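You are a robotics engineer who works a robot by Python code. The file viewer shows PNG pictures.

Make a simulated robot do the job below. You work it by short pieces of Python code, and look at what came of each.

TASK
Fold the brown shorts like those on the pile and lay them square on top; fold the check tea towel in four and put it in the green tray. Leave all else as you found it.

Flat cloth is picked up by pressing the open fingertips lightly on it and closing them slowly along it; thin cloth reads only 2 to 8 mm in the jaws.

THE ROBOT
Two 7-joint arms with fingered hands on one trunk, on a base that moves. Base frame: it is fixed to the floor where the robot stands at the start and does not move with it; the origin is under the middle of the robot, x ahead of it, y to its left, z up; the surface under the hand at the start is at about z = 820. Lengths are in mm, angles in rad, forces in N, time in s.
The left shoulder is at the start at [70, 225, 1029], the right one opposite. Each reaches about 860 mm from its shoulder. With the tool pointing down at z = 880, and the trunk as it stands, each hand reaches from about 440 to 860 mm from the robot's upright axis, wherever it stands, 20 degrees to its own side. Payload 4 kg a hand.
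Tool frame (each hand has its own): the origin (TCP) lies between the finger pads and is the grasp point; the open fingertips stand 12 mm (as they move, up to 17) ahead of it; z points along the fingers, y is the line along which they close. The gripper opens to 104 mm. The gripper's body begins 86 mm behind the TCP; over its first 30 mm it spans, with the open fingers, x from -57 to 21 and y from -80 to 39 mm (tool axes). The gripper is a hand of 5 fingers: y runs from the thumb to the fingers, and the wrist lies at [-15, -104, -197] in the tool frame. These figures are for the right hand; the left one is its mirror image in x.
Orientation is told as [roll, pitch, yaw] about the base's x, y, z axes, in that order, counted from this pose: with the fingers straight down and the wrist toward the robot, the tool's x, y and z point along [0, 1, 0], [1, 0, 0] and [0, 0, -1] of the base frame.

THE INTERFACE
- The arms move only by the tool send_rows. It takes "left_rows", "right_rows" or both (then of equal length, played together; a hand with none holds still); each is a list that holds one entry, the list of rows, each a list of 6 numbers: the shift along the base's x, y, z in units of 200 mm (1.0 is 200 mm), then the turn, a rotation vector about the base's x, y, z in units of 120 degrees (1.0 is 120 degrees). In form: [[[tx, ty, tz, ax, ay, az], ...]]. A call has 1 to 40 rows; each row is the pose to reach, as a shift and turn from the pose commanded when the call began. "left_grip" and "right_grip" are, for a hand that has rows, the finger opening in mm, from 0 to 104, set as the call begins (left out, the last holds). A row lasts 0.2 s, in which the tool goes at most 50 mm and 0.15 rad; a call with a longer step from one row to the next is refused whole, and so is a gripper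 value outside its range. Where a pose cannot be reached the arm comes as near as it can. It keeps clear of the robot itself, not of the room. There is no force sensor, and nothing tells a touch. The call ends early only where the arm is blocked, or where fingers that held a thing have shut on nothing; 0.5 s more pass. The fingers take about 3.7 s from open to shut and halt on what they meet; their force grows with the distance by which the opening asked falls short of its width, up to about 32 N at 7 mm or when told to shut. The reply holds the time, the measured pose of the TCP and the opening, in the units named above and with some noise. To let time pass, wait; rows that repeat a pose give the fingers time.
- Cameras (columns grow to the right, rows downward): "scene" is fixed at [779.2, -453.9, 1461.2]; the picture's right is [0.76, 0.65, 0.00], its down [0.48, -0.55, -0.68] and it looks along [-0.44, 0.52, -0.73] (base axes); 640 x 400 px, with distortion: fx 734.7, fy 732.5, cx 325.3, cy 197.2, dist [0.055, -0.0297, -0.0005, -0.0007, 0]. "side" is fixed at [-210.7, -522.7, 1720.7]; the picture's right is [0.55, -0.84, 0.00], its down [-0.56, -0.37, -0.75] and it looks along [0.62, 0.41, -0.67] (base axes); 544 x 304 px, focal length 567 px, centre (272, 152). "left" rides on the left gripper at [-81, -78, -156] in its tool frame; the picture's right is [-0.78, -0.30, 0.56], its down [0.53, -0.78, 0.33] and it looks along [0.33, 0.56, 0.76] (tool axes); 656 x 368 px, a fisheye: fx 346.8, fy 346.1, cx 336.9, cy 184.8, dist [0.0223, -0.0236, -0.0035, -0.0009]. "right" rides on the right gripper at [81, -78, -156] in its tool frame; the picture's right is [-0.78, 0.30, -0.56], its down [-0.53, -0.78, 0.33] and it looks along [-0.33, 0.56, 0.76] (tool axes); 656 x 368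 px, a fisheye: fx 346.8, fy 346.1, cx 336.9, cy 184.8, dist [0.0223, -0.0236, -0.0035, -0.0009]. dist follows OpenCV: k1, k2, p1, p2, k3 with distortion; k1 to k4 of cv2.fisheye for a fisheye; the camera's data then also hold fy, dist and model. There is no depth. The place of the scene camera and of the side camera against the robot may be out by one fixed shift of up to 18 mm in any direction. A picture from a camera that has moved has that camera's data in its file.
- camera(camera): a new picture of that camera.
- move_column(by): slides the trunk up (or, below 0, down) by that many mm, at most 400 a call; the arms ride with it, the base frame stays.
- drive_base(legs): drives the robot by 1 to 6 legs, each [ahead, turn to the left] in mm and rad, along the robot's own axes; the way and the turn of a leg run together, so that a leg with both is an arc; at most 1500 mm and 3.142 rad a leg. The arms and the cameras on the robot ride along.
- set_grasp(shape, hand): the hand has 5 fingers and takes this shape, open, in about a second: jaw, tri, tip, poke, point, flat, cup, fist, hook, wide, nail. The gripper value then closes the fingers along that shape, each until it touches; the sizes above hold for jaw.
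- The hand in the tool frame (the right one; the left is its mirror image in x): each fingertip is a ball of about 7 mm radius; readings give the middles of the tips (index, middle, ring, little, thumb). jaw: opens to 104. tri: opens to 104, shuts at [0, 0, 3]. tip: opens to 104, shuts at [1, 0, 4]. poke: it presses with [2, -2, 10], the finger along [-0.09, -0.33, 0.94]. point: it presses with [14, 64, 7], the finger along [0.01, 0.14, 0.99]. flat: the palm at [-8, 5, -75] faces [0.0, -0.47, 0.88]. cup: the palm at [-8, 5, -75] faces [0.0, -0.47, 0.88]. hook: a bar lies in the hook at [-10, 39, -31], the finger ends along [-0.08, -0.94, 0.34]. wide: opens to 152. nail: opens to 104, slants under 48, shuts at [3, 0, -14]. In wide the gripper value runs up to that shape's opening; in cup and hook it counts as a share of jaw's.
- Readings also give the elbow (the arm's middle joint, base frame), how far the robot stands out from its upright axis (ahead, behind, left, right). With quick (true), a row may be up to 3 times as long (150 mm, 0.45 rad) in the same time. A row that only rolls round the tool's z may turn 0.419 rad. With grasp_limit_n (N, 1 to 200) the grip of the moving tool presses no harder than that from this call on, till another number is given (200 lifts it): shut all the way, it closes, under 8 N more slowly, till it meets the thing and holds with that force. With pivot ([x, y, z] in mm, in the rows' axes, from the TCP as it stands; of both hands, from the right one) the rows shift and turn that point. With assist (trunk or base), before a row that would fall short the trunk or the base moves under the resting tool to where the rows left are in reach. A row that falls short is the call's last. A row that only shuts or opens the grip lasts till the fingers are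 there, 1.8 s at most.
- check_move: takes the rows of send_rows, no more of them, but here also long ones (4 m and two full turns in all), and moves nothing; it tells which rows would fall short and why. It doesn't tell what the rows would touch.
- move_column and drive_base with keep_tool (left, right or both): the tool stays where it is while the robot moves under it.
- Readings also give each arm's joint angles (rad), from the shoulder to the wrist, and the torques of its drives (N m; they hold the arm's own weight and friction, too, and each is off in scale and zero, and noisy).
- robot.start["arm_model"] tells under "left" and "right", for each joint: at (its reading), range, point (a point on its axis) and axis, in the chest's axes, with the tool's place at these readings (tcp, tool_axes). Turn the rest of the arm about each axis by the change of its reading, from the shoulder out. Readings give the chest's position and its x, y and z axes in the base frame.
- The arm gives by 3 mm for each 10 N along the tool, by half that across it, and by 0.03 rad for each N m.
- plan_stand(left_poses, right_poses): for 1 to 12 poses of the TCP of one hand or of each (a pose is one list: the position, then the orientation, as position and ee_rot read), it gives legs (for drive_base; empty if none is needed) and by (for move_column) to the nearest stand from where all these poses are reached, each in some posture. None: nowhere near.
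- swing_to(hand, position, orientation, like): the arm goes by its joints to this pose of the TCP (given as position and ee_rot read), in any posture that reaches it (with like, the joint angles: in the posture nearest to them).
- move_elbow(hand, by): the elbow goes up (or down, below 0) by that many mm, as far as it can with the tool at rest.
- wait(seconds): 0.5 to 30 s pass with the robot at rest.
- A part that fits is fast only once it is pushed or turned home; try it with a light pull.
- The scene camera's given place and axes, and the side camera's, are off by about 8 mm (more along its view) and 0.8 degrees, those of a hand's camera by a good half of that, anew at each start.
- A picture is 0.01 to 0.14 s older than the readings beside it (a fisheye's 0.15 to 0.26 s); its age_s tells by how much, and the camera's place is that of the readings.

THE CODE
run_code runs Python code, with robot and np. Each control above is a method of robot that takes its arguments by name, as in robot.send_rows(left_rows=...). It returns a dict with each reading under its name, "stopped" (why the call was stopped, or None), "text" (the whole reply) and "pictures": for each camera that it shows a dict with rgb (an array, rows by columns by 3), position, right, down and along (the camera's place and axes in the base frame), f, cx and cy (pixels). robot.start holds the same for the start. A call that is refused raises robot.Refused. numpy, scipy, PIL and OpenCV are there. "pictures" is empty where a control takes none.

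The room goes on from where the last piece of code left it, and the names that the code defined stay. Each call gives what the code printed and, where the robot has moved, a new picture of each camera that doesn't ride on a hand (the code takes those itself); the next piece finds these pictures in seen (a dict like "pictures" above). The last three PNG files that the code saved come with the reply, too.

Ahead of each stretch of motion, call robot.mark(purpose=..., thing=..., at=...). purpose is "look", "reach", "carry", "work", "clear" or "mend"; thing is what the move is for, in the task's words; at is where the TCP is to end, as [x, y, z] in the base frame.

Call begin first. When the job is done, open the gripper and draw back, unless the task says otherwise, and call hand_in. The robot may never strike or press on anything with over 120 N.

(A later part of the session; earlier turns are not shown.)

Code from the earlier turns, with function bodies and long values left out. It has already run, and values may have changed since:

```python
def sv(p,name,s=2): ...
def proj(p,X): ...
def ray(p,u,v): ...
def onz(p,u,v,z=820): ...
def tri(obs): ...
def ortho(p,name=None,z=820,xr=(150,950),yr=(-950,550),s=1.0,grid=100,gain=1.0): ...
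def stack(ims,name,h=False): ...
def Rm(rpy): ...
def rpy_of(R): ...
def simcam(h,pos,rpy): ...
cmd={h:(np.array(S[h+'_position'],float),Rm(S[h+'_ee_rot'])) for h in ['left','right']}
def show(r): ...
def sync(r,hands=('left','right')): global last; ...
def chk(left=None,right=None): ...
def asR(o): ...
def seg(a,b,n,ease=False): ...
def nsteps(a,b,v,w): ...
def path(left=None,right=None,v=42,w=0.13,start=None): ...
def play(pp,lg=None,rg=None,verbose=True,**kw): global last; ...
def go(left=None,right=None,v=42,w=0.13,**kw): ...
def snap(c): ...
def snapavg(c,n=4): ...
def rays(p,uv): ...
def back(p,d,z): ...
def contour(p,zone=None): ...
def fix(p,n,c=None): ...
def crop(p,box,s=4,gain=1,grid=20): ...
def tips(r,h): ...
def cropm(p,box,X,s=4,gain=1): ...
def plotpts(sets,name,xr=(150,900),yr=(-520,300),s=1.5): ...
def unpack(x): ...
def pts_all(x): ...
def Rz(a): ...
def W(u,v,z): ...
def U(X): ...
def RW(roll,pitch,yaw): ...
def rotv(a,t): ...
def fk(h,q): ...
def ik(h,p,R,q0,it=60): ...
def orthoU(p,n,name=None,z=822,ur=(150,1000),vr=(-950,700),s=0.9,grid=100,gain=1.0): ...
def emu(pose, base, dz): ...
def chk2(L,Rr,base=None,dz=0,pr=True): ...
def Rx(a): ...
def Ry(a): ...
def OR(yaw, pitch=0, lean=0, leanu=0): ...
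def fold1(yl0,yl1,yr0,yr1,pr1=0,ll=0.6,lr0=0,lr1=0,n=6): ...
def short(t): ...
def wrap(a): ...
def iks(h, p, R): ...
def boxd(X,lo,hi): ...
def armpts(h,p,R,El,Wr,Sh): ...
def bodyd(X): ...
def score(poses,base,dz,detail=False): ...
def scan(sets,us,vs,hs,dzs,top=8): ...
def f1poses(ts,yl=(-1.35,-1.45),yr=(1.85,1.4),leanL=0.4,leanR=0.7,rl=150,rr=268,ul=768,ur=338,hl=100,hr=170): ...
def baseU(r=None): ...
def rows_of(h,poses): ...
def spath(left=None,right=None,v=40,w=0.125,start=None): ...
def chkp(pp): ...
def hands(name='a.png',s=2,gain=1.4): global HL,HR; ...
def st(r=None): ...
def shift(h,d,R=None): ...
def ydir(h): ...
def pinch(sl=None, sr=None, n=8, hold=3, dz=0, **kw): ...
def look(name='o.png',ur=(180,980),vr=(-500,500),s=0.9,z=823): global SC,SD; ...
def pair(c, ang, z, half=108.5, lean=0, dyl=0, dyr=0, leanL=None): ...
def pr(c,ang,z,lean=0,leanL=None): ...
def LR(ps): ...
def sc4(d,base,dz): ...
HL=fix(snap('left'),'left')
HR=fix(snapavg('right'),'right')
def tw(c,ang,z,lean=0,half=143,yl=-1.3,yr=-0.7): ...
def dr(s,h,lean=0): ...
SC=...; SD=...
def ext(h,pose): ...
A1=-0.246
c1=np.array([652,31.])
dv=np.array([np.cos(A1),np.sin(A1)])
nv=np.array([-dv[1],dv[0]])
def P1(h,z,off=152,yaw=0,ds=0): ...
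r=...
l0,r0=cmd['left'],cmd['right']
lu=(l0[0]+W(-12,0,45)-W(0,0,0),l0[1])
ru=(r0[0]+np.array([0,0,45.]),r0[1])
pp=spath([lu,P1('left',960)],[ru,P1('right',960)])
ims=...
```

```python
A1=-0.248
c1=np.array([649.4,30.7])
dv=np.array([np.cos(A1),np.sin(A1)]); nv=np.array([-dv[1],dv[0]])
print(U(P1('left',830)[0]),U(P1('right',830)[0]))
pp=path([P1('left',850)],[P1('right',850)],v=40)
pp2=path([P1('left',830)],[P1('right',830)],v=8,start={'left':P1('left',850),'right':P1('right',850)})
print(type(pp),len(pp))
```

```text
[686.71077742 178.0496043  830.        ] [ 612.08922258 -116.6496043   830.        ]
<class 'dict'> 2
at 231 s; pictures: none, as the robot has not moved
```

```python
def cat(*pps): return {h:sum([list(p[h]) for p in pps],[]) for h in pps[0]}
ppd=cat(pp,pp2)
print(chkp(ppd))
robot.mark(purpose="reach",thing="check tea towel",at=[float(x) for x in P1('right',830)[0]])
play(ppd,verbose=False); st()
robot.mark(purpose="work",thing="check tea towel",at=[float(x) for x in P1('right',880)[0]])
pinch(0,0); st()
go([P1('left',880)],[P1('right',880)],v=17,verbose=False); st()
hands()
```

```text
every row is in reach
left U [686.2 177.5 832.9] grip 43.7 tipsU [[713.0, 164.4, 828.7], [717.5, 180.7, 828.6], [657.4, 185.5, 830.1]] tq [14.94, 1.37, 4.4, 2.73, -0.22, 0.49, 0.2]
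right U [ 611.9 -116.9  832.7] grip 45.1 tipsU [[641.2, -118.0, 828.9], [637.6, -134.5, 828.4], [582.6, -110.2, 829.2]] tq [8.04, -0.72, 4.59, 0.9, -0.28, -0.01, 0.08]
left U [685.7 177.5 833.6] grip 0.0 tipsU [[688.1, 169.1, 829.8], [691.0, 183.2, 828.4], [677.0, 178.3, 829.6]] tq [14.73, 1.68, 4.01, 1.9, -0.37, 0.46, 0.11]
right U [ 611.7 -115.9  834. ] grip 0.0 tipsU [[609.1, -108.6, 833.3], [615.4, -127.3, 829.7], [609.2, -118.0, 833.8]] tq [7.71, -0.29, 4.01, 0.44, -0.22, -0.41, -0.06]
left U [687.3 177.7 880. ] grip 0.0 tipsU [[689.3, 169.9, 875.4], [692.8, 183.8, 876.2], [678.6, 178.5, 876.0]] tq [17.33, 0.56, 5.75, 2.76, -0.83, 0.52, 0.18]
right U [ 612.8 -116.5  879. ] grip 0.0 tipsU [[610.2, -109.2, 878.3], [618.4, -128.4, 873.0], [611.7, -118.5, 878.2]] tq [8.89, -1.8, 6.2, -0.08, -0.46, 0.02, 0.06]
at 239 s; pictures: scene, side, a.png
```

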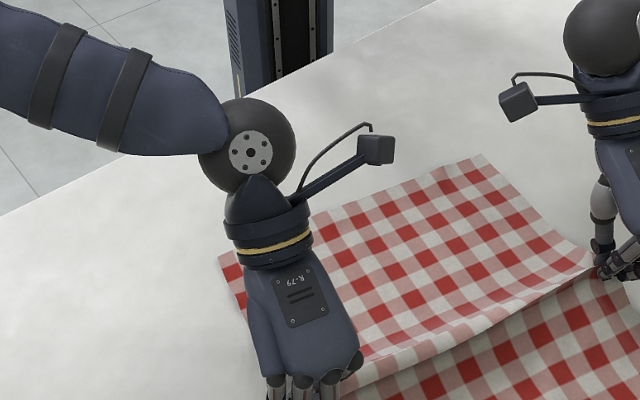

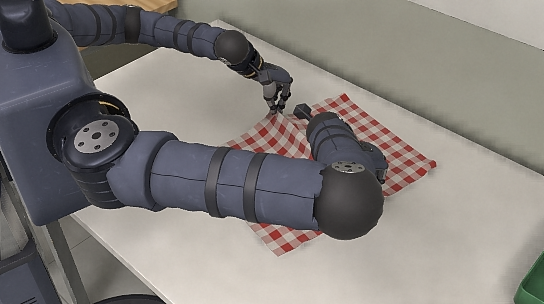

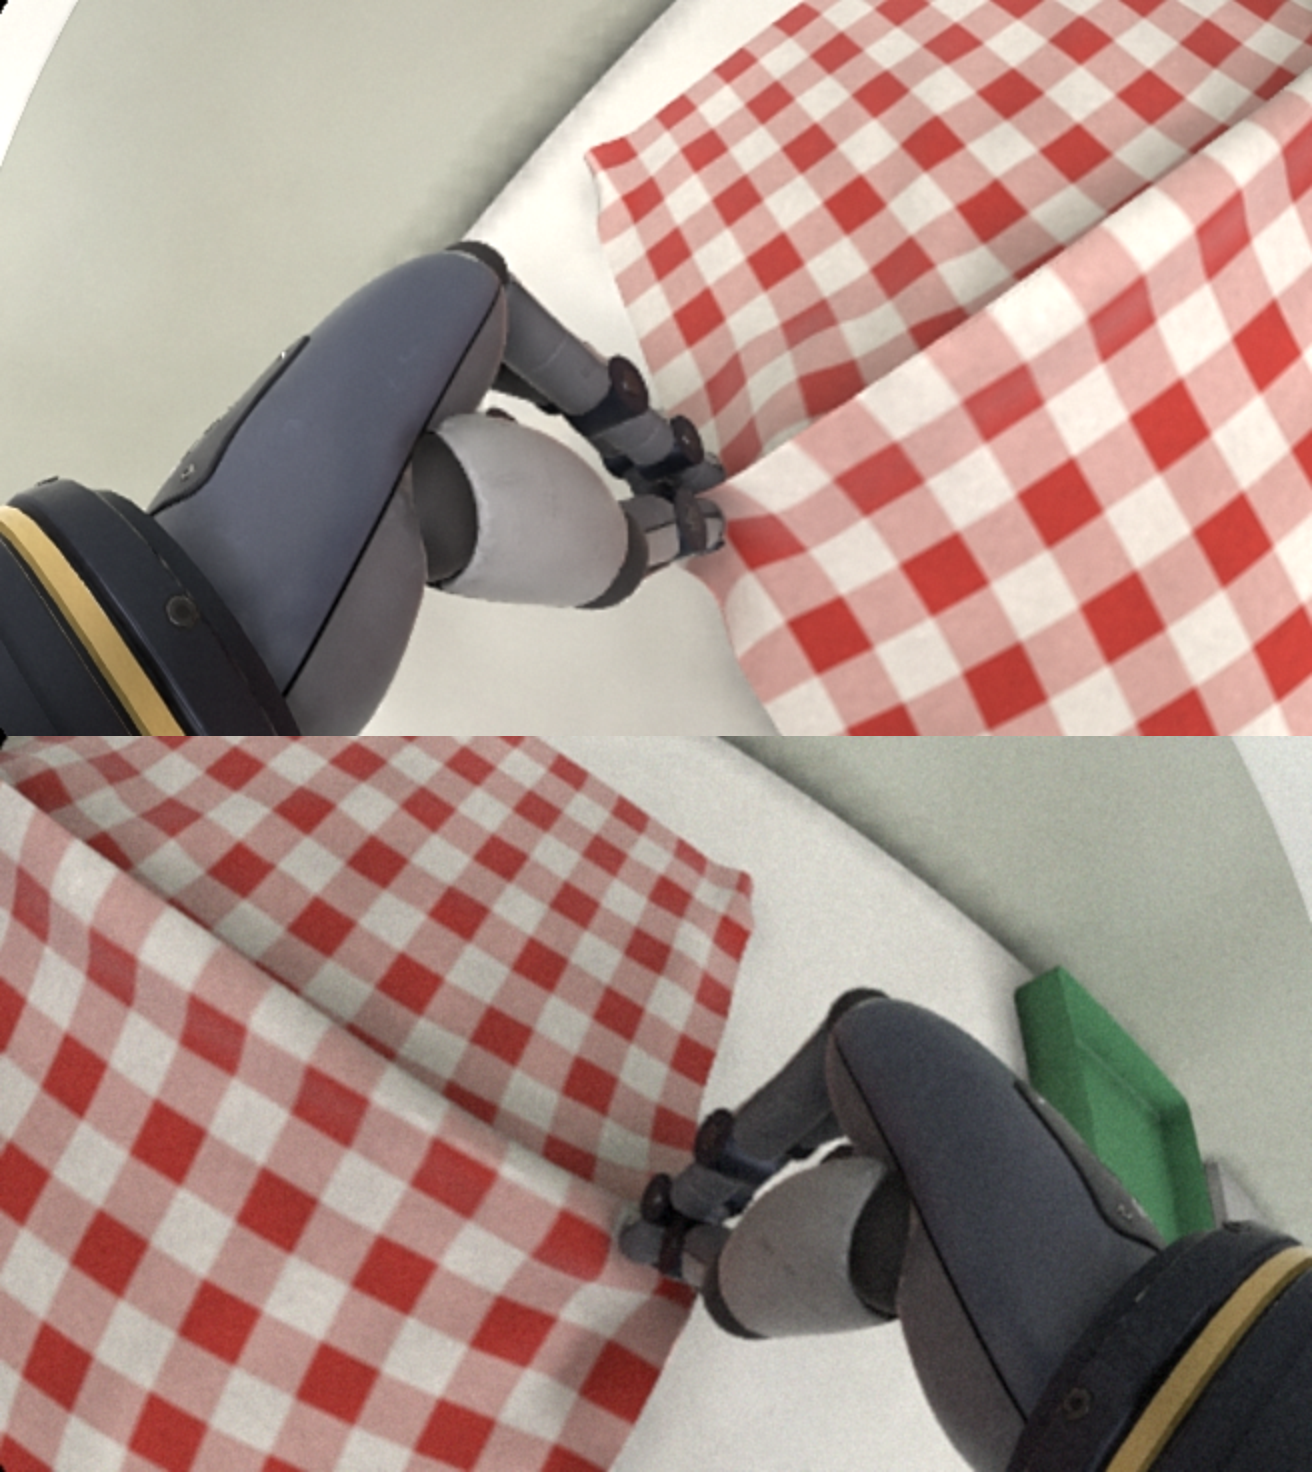

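```python
def PD(c,ang,z,lean=0,half=152,dyl=0,dyr=0):
    return pair(np.array(c,float),ang,z,half,lean,dyl,dyr)
t=PD(c1,A1,880)
print([ (np.round(U(t[h][0]),1), np.abs(t[h][1]-cmd[h][1]).max().round(3)) for h in t])
t=PD(c1,A1,880,0.3); print([np.round(U(t[h][1][:,2]*100+t[h][0])-U(t[h][0])) for h in t])
def d1(cs,ang,le,ls=0.1):
    d=np.array([np.cos(ang),np.sin(ang)]); cs=np.array(cs,float)
    lift=[PD(c1+(cs-c1)*0.15,A1+(ang-A1)*0.1,980,0),PD(c1+(cs-c1)*0.6,A1+(ang-A1)*0.5,1075,ls*0.6),PD(cs,ang,1090,ls)]
    dra=[PD(cs-d*s,ang,821+h,l) for s,h,l in[(30,246,ls),(75,232,ls),(200,125,(ls+le)/2),(315,28,le),(335,23,le)]]
    return lift,dra
for cs,ang,le in[((760,-60),-0.45,0.3),((810,-60),-0.45,0.3),((810,-60),-0.45,0.4),((800,-110),-0.6,0.35),((830,-40),-0.35,0.35)]:
    lift,dra=d1(cs,ang,le,0.2)
    p1=spath(*LR(lift),v=35); p2=path(*LR(dra),v=45,start=lift[-1])
    print(cs,ang,le,len(p1['left']),len(p2['left']),chkp(cat(p1,p2)))
```

```text
[(array([686.7, 178. , 880. ]), np.float64(0.0)), (array([ 612.1, -116.6,  880. ]), np.float64(0.0))]
[array([ 29.,  -7., -96.]), array([ 29.,  -7., -96.])]
(760, -60) -0.45 0.3 9 12 right hand would fall short: row 16, 17, 18, 19, 20, 21 (row 16: joint 4 at its end (1 is at the shoulder); short by 5.0 mm and 0.0 rad
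(810, -60) -0.45 0.3 10 12 right hand would fall short: row 20, 21, 22 (row 20: joint 4 at its end (1 is at the shoulder); short by 10.0 mm and 0.0 rad
(810, -60) -0.45 0.4 10 12 right hand would fall short: row 20, 21, 22 (row 20: joint 4 at its end (1 is at the shoulder); short by 19.0 mm and 0.017 rad
(800, -110) -0.6 0.35 11 12 right hand would fall short: row 21, 22, 23 (row 21: joint 4 at its end (1 is at the shoulder); short by 19.0 mm and 0.017 rad
(830, -40) -0.35 0.35 10 12 every row is in reach
at 239 s; pictures: scene, side
```

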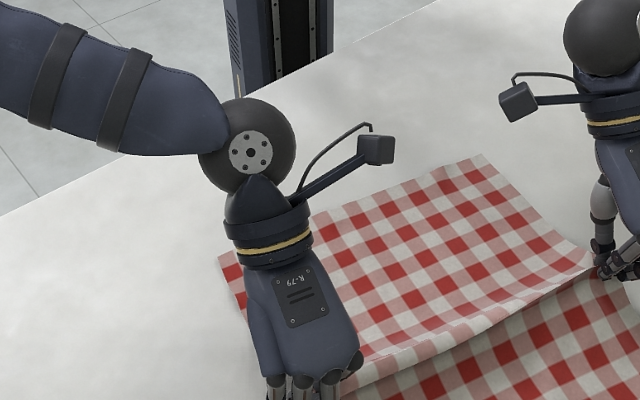

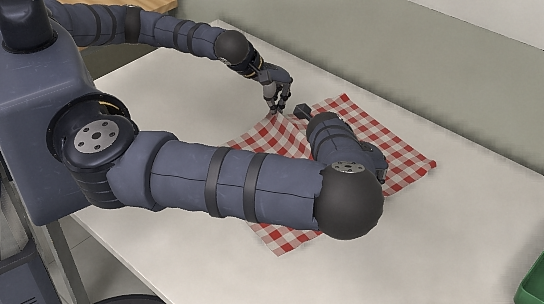

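```python
lift,dra=d1((810,-60),-0.45,0.35,0.2)
robot.mark(purpose="work",thing="check tea towel",at=[float(x) for x in lift[-1]['right'][0]])
r=robot.move_column(by=75); sync(r); st()
lift[0]=PD(c1+(np.array([810,-60])-c1)*0.15,A1-0.02,1015,0.02)
p1=spath(*LR(lift),v=30); p2=path(*LR(dra),v=45,start=lift[-1])
c=chkp(cat(p1,p2)); print(len(p1['left']),c)
if 'every row' in c:
    play(p1); robot.wait(seconds=1.0)
    hands()
```

```text
left U [687.3 177.7 953.2] grip 0.0 tipsU [[689.3, 169.9, 948.6], [692.8, 183.8, 949.4], [678.6, 178.5, 949.2]] tq [17.95, 1.45, 6.41, 2.94, -0.71, 0.51, 0.16]
right U [ 613.1 -116.4  954. ] grip 0.0 tipsU [[610.5, -109.2, 953.3], [618.7, -128.4, 948.0], [611.9, -118.4, 953.2]] tq [9.34, -0.89, 6.04, 0.44, -0.35, -0.12, -0.08]
10 every row is in reach
left [876.1, -72.7, 1091.8] [0.0, -0.203, -0.62] grip 0.0 q [1.379, 0.152, -1.133, 1.04, 0.714, -1.107, 0.635] elb [642.0, 297.0, 1196.0]
right [698.5, -320.8, 1090.3] [0.003, -0.201, -0.623] grip 0.0 q [1.918, 0.813, -2.042, 1.587, 0.986, -0.942, 1.278] elb [278.0, -320.0, 1323.0]
t 243.7 stopped None base [178.5, 215.5, -0.404] chest [178.0, 212.9, 1250.3]
at 245 s; pictures: scene, side, a.png
```

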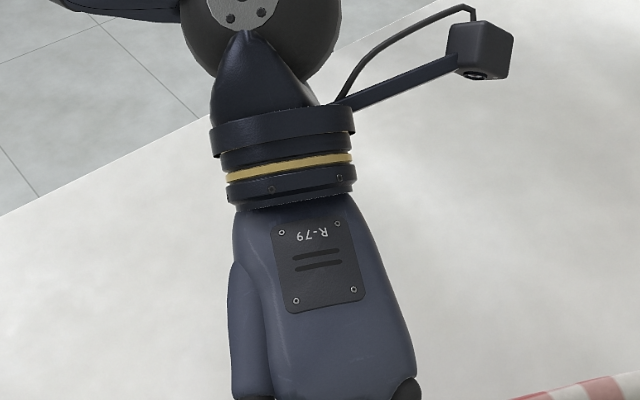

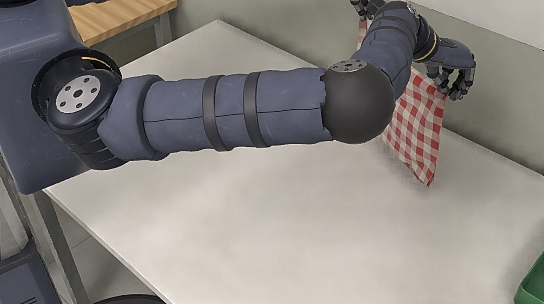

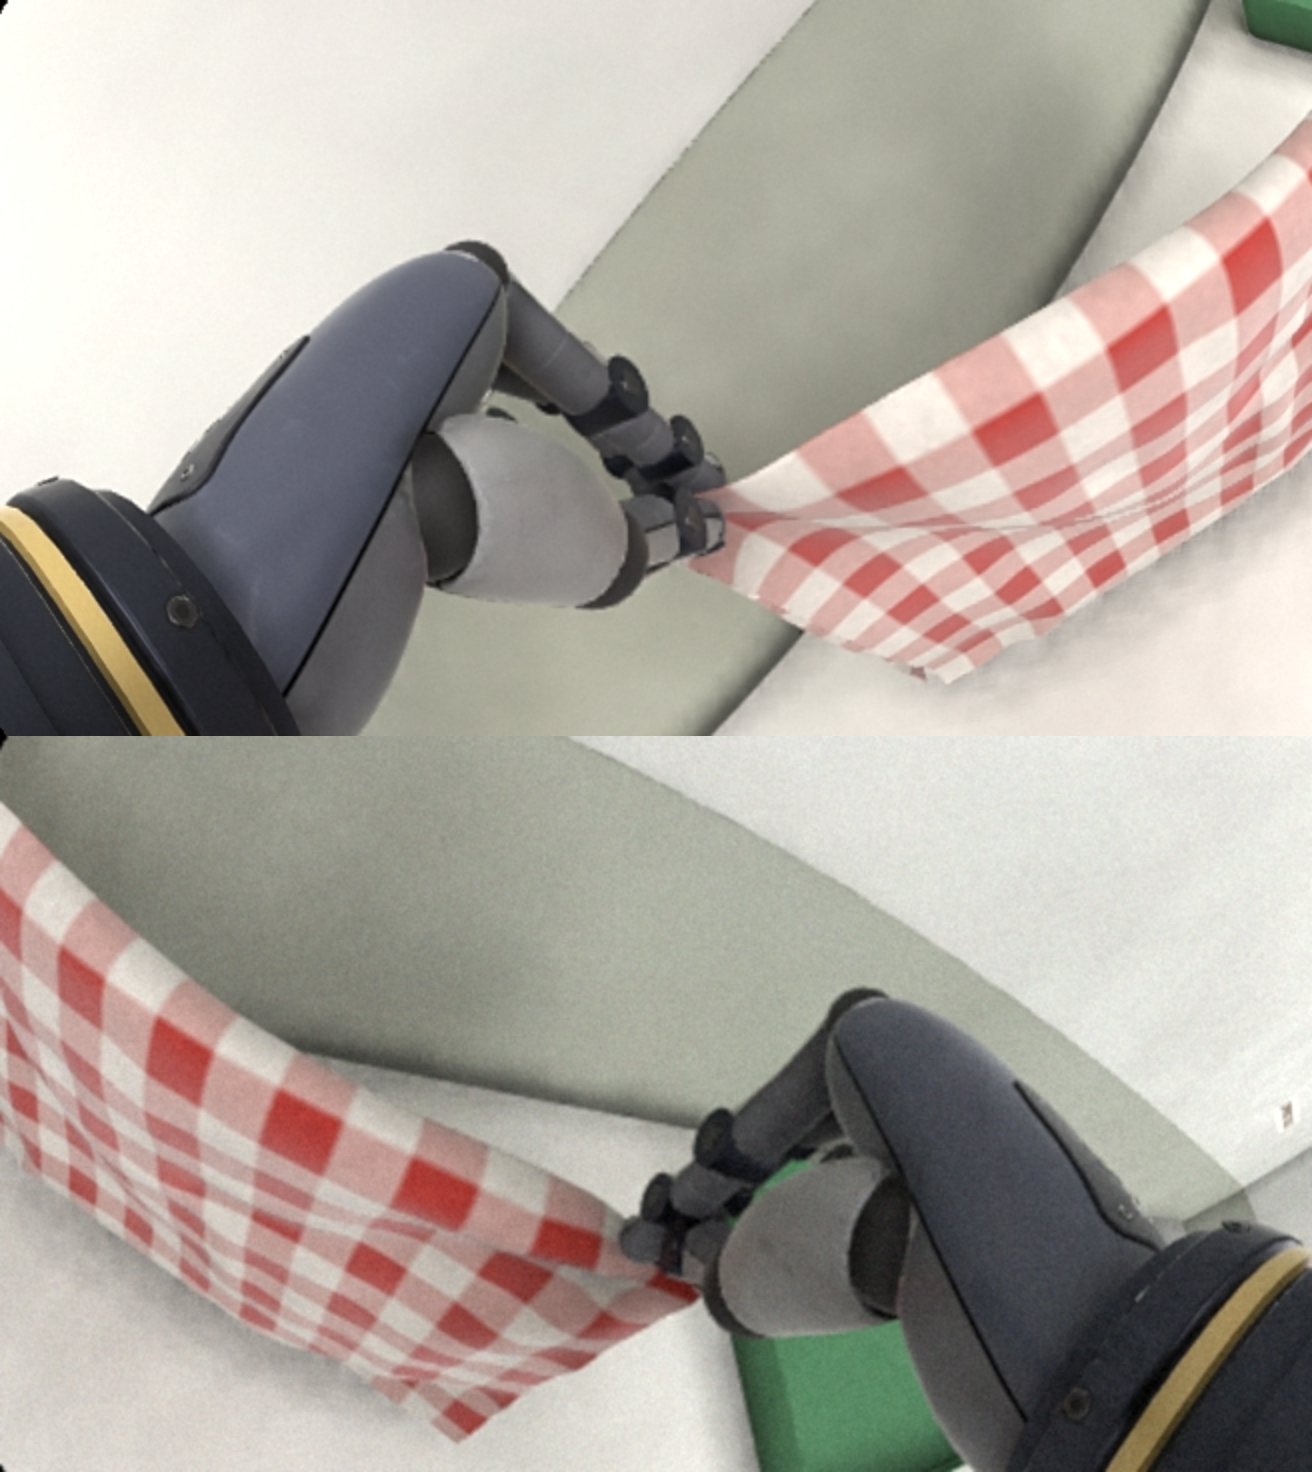

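```python
SD=fix(snapavg('side',3),'side') if False else None
look()
im=crop(SD,(370,60,470,200),s=7,grid=10)
im2=crop(HR,(0,200,360,368),s=4,gain=1.3,grid=20)
im3=crop(HL,(330,180,656,368),s=4,gain=1.0,grid=20)
print(type(im))
im.save('c1.png'); im2.save('c2.png'); im3.save('c3.png')
```

```text
<class 'PIL.Image.Image'>
at 247 s; pictures: c1.png, c2.png, c3.png
```

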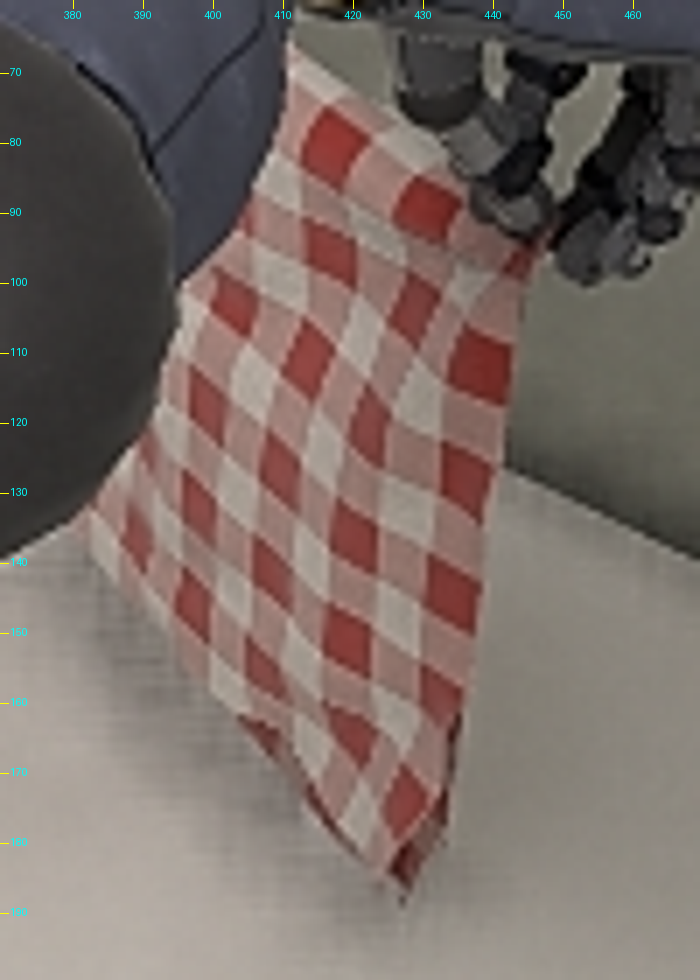

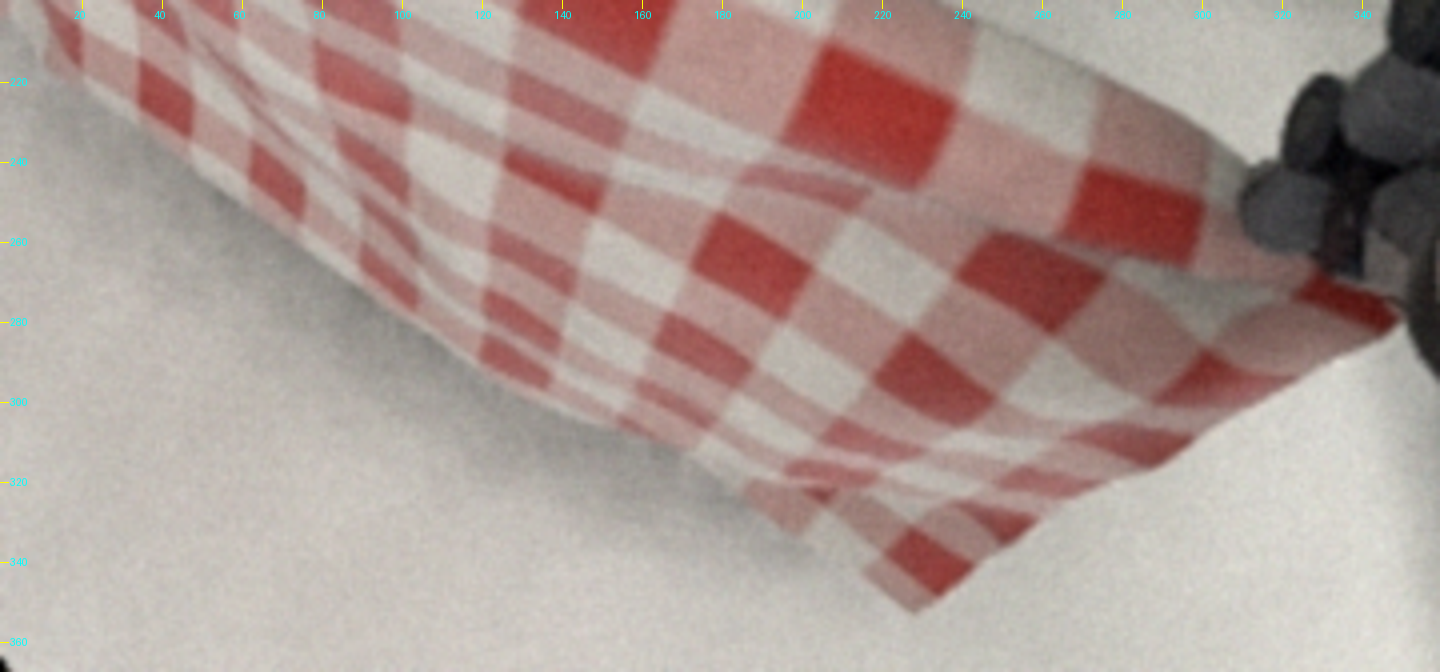

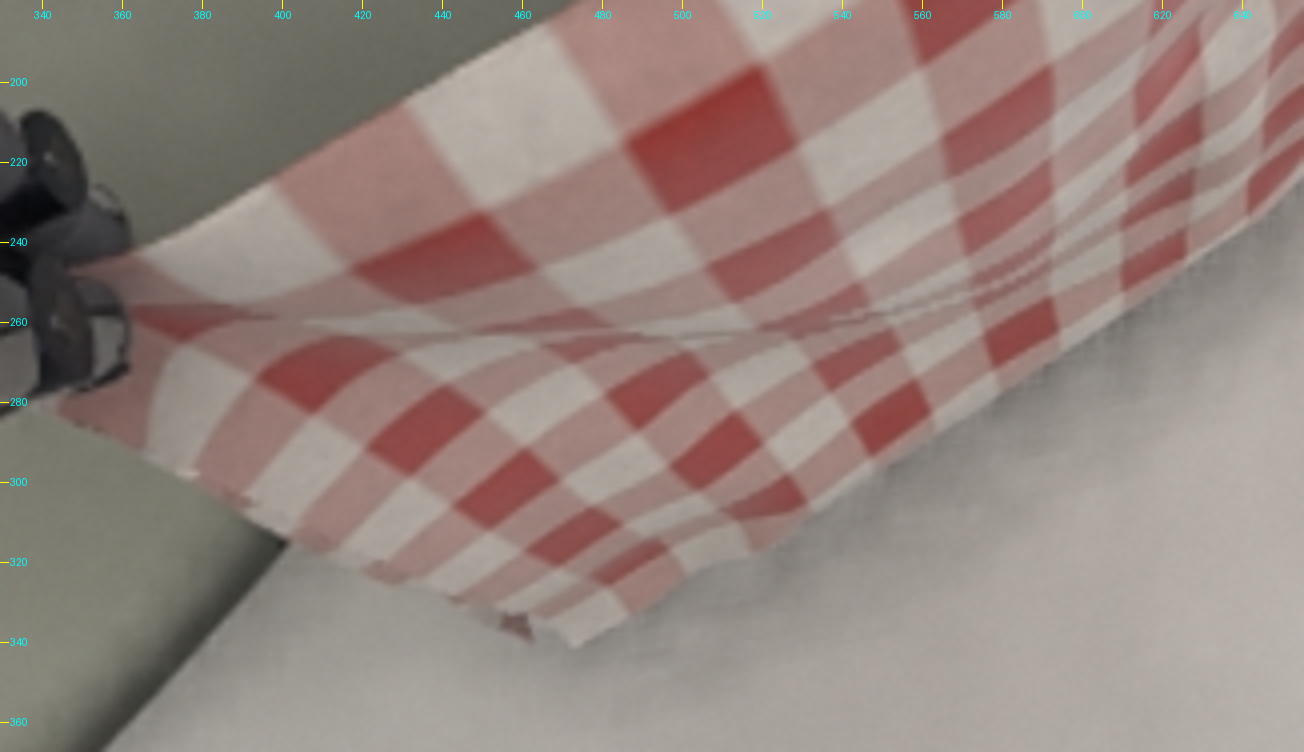

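```python
X=tri([(SD,425.5,184),(HR,228,353)]); print(X, U(X[0]) if isinstance(X,tuple) else U(X))
X=tri([(SD,399.5,157.5),(HR,140,297)]); print(U(X[0]) if isinstance(X,tuple) else U(X))
for z in(821,840,860):
    print(z,np.round(U(onz(HL,473,341,z))),np.round(U(onz(HL,580,277,z))),np.round(U(onz(HR,228,353,z))),np.round(U(onz(HR,60,251,z))))
```

```text
(array([ 661.64093713, -334.7641687 ,  871.39062893]), [5.8, 5.8]) [ 708.9662469  -217.26168343  871.39062893]
[ 768.29078212 -124.06948546  850.36255948]
821 [870.  95. 821.] [812. -36. 821.] [ 709. -231.  821.] [817. -26. 821.]
840 [864.  93. 840.] [809. -32. 840.] [ 707. -224.  840.] [811. -29. 840.]
860 [858.  91. 860.] [805. -28. 860.] [ 706. -217.  860.] [804. -31. 860.]
at 247 s; pictures: none, as the robot has not moved
```

```python
ang=-0.45; cs=np.array([810,-60.]); d=np.array([np.cos(ang),np.sin(ang)])
dra=[PD(cs-d*s,ang,821+h,l,half=hf) for s,h,l,hf in[(30,248,0.2,153.5),(95,222,0.2,154),(205,128,0.28,154),(318,32,0.35,154),(342,24,0.35,154)]]
p2=spath(*LR(dra),v=32)
c=chkp(p2); print(len(p2['left']),c)
print([ (round(float((cs-U(p[0])[:2])@d)), round(p[0][2]-821)) for p in p2['left']])
if 'every row' in c:
    robot.mark(purpose="work",thing="check tea towel",at=[float(x) for x in dra[-1]['right'][0]])
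    play(p2); look(); hands()
```

```text
14 every row is in reach
[(25, 251), (52, 239), (81, 228), (107, 215), (131, 197), (154, 176), (176, 155), (199, 134), (221, 113), (243, 91), (266, 69), (289, 50), (314, 34), (342, 24)]
left [599.7, 126.8, 846.0] [-0.004, -0.351, -0.62] grip 0.0 q [0.541, 0.761, -1.456, 2.176, -0.365, -1.206, 1.429] elb [535.0, 538.0, 1037.0]
right [419.9, -123.3, 845.1] [0.002, -0.349, -0.625] grip 0.0 q [0.897, 0.927, -2.096, 2.349, -0.426, -1.705, 2.07] elb [204.0, -317.0, 1112.0]
t 250.0 stopped None base [178.6, 215.5, -0.404] chest [179.1, 212.2, 1252.1]
at 250 s; pictures: scene, side, o.png, a.png
```

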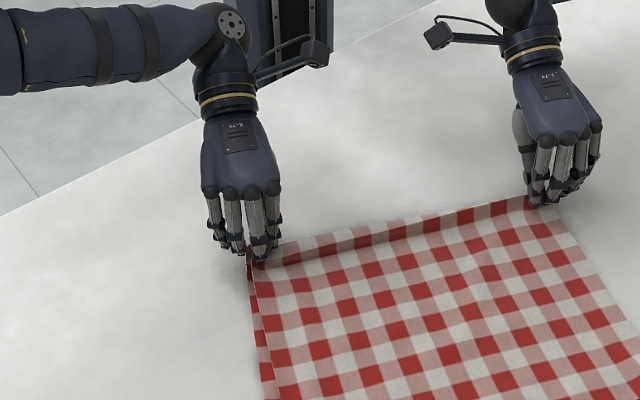

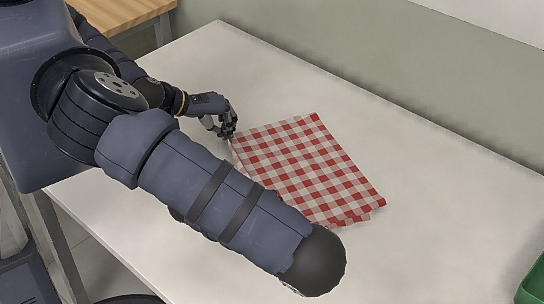

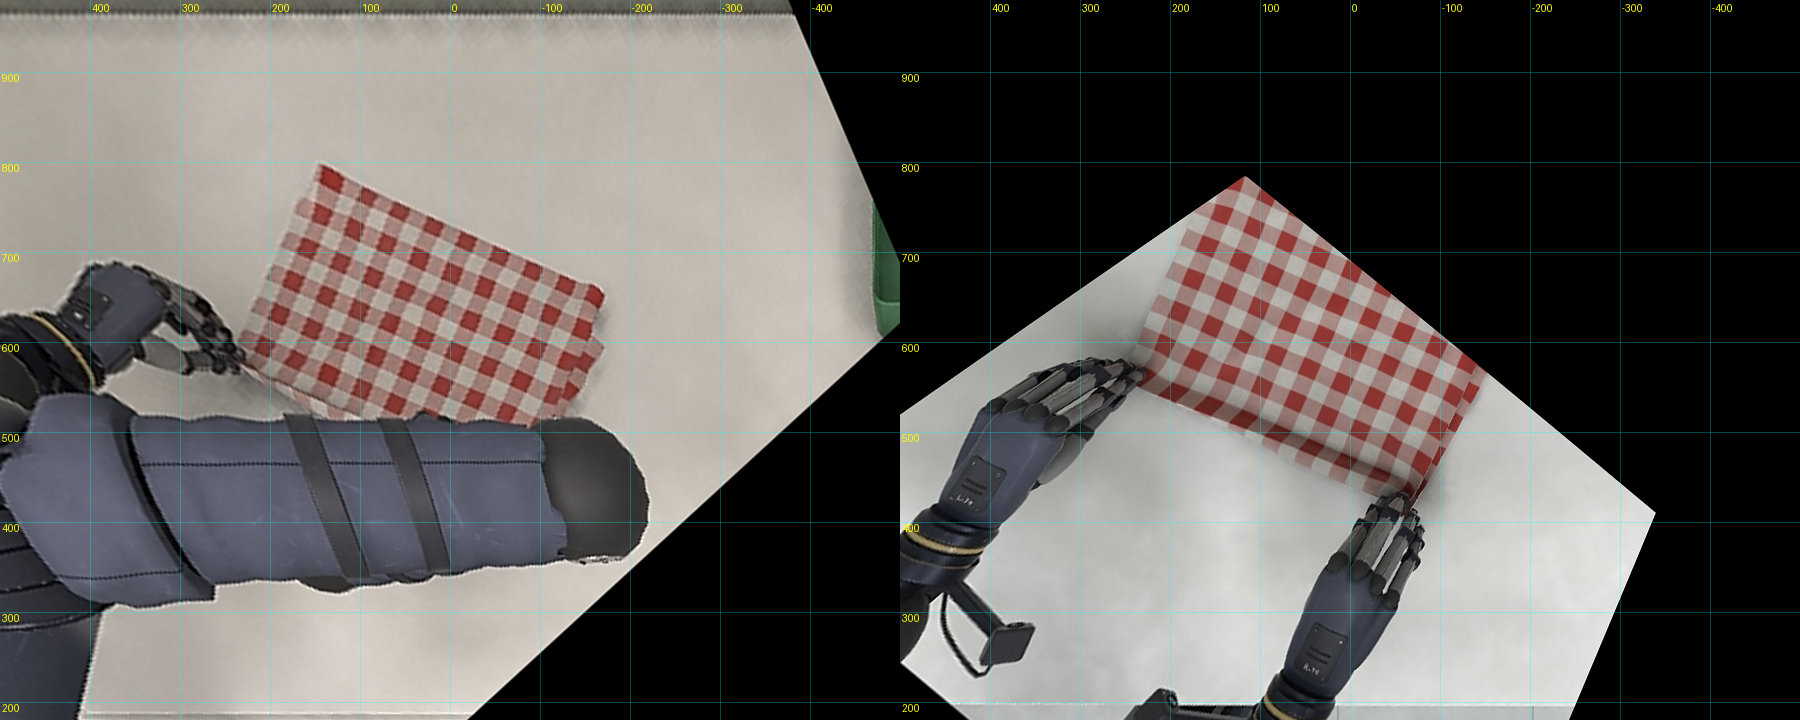

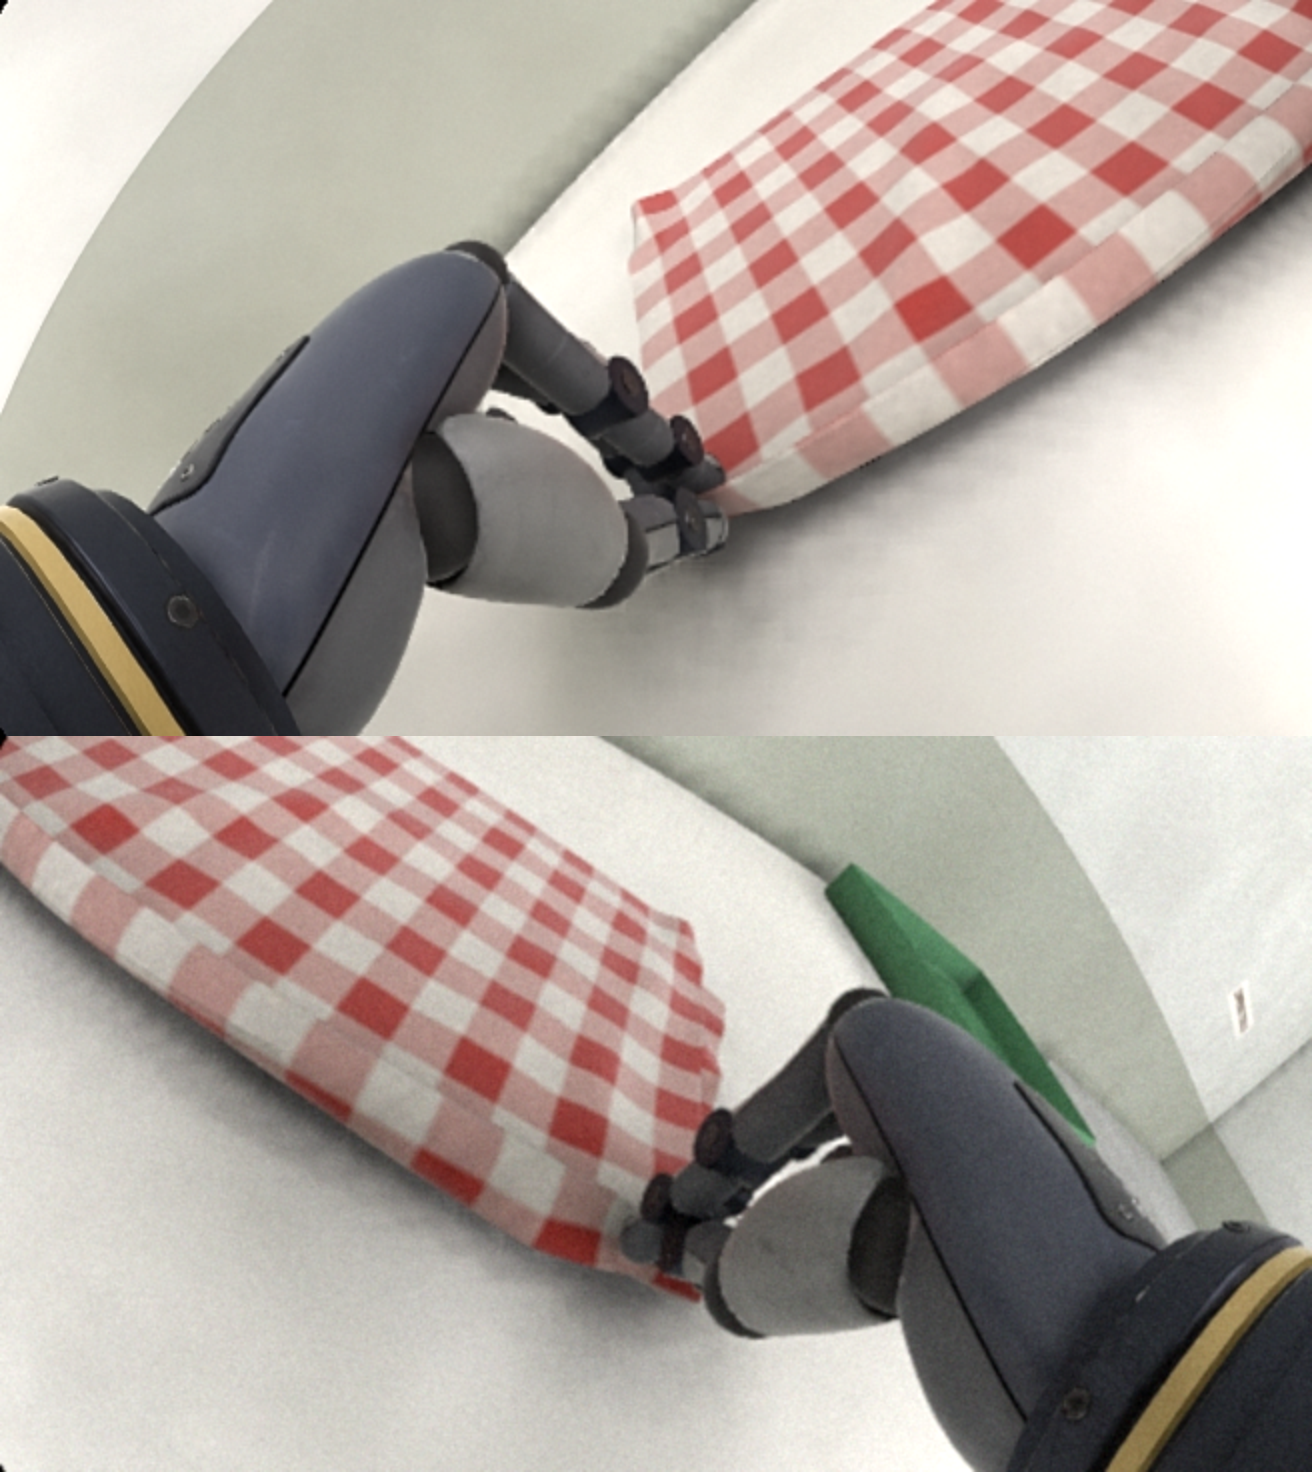

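```python
SD=fix(snapavg('side',6),'side') if True else SD
try:
    im=crop(SD,(220,100,400,240),s=8,grid=10)
except Exception as e:
    print(e); look(); im=crop(SD,(220,100,400,240),s=8,grid=10)
im.save('c1.png')
crop(HR,(200,0,400,200),s=6,gain=1.3,grid=20).save('c2.png')
crop(HL,(290,0,560,200),s=6,gain=1.0,grid=20).save('c3.png')
```

```text
at 250 s; pictures: c1.png, c2.png, c3.png
```

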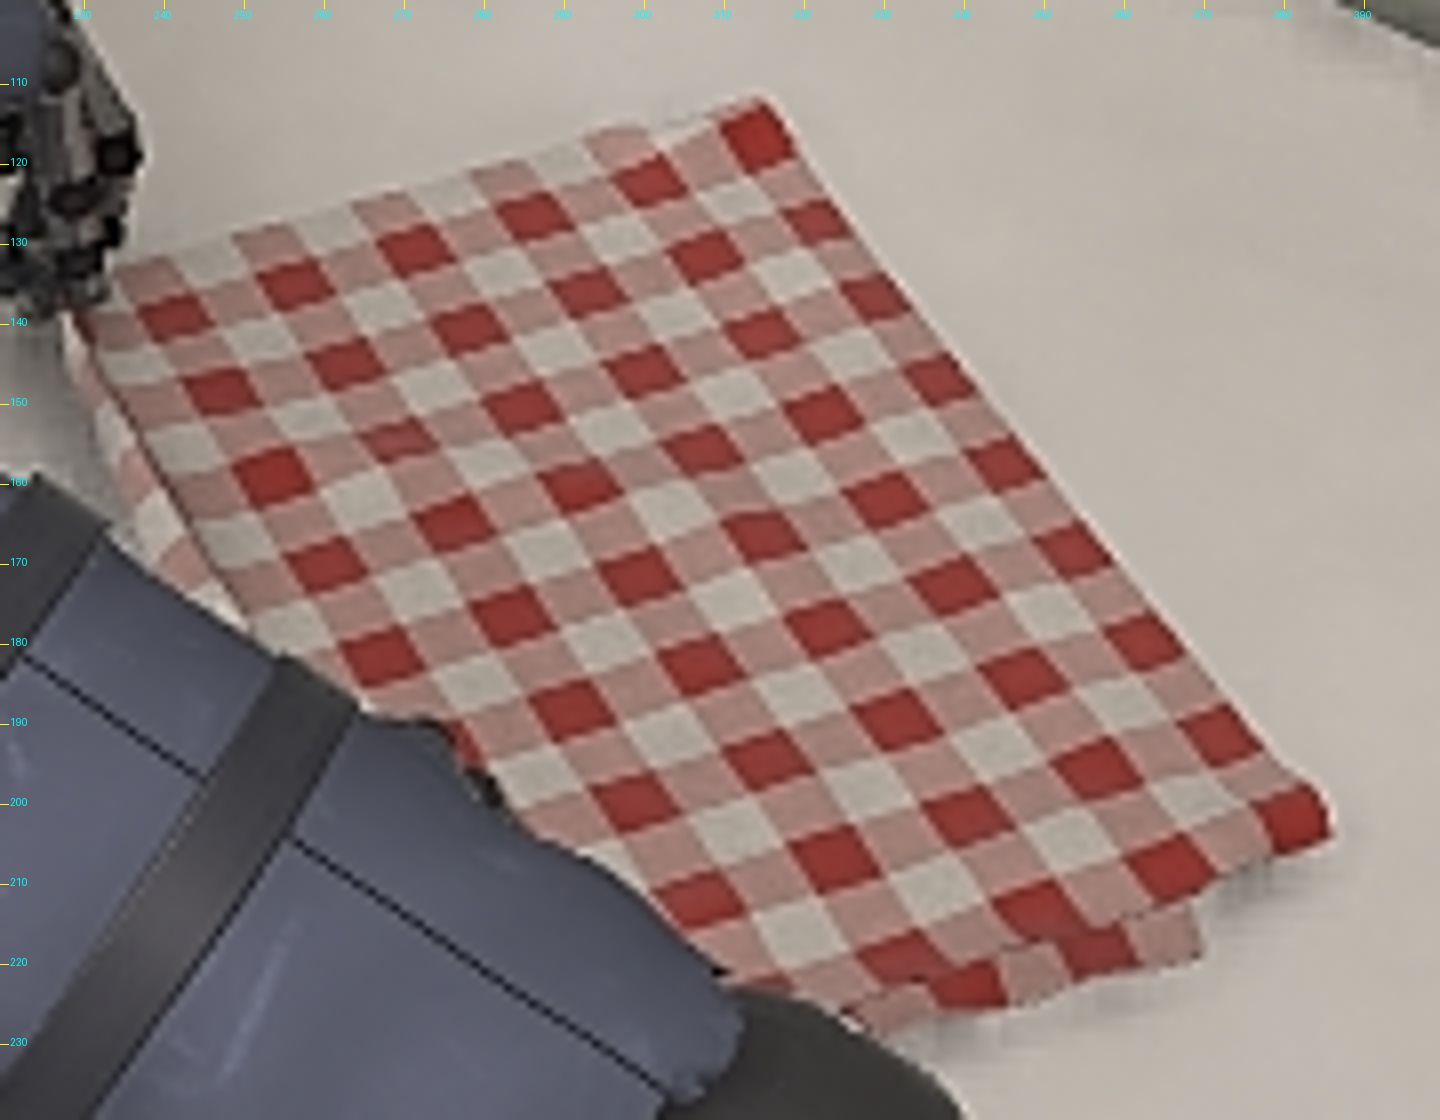

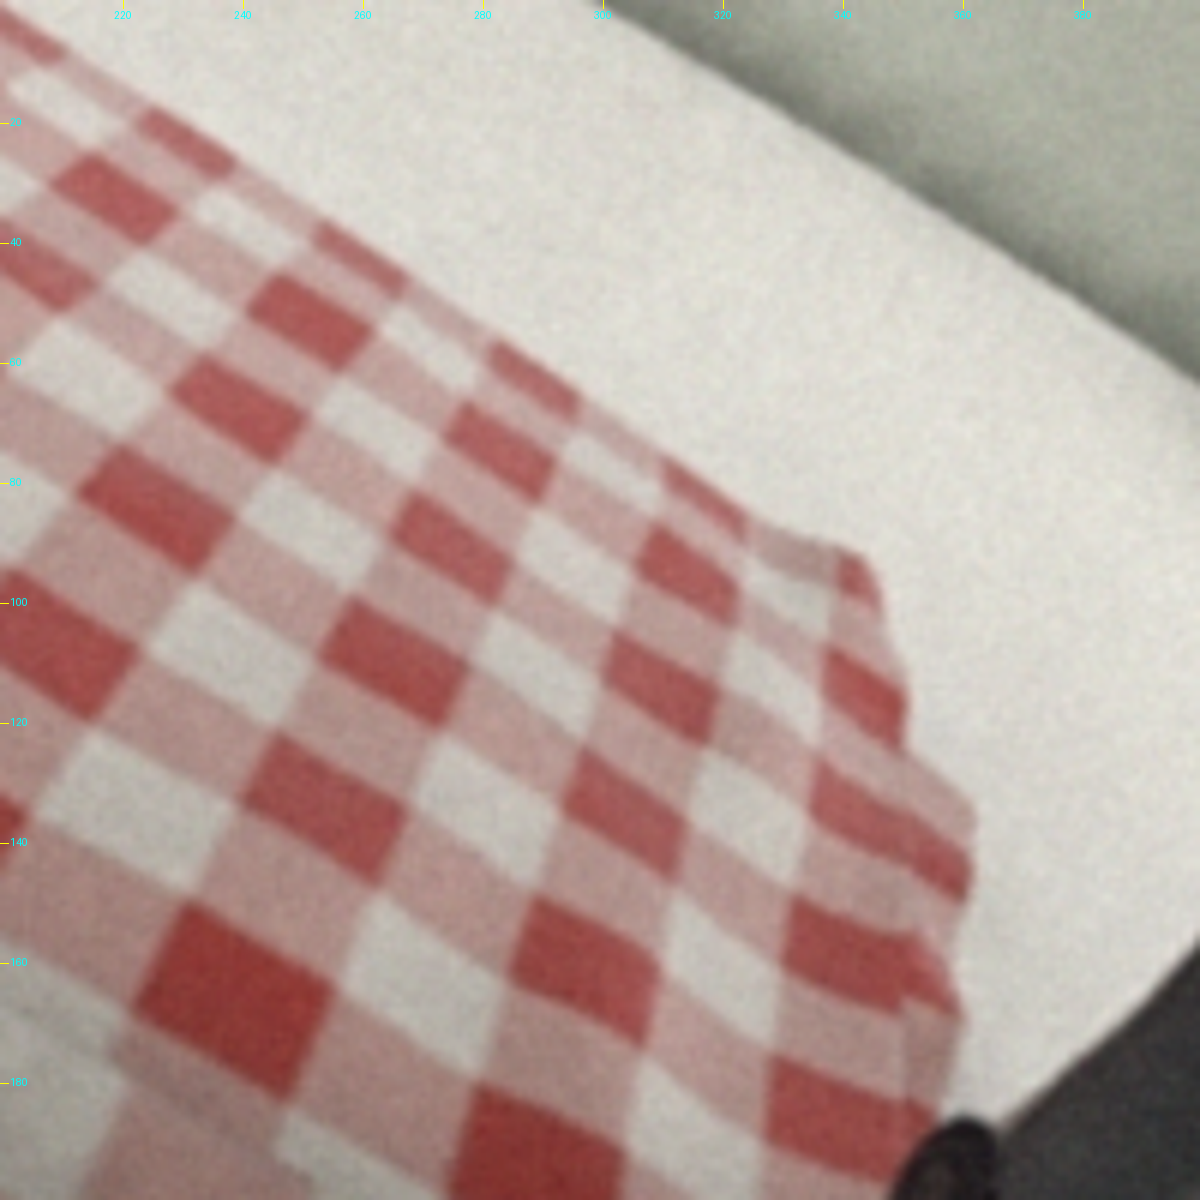

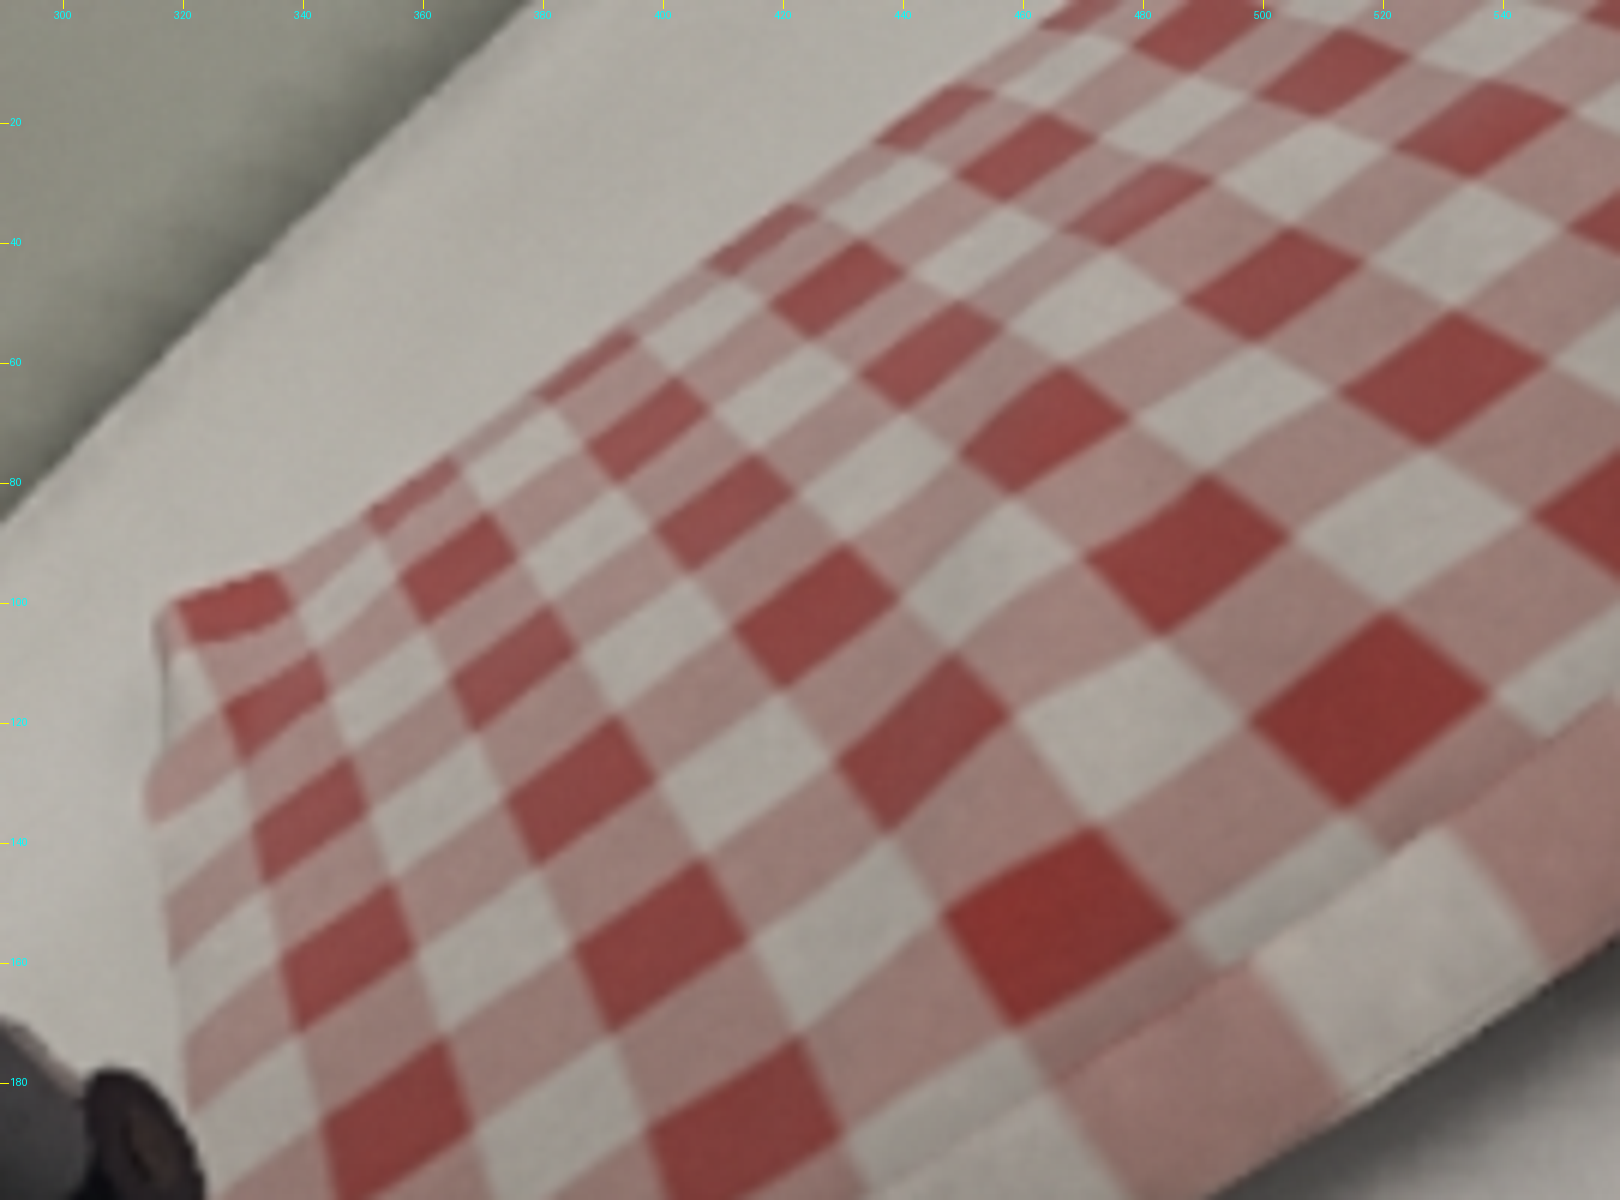

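```python
SC=fix(snapavg('scene',4),'scene')
crop(SC,(220,230,340,400),s=7,grid=10).save('c1.png')
ims=[orthoU(p,n,z=826,ur=(380,700),vr=(-220,40),s=2.6,grid=20,gain=g) for p,n,g in[(SC,'scene',1.0),(SD,'side',1.1),(HR,'right',1.3)]]
stack(ims,'o.png',832)
```

```text
at 250 s; pictures: c1.png
```

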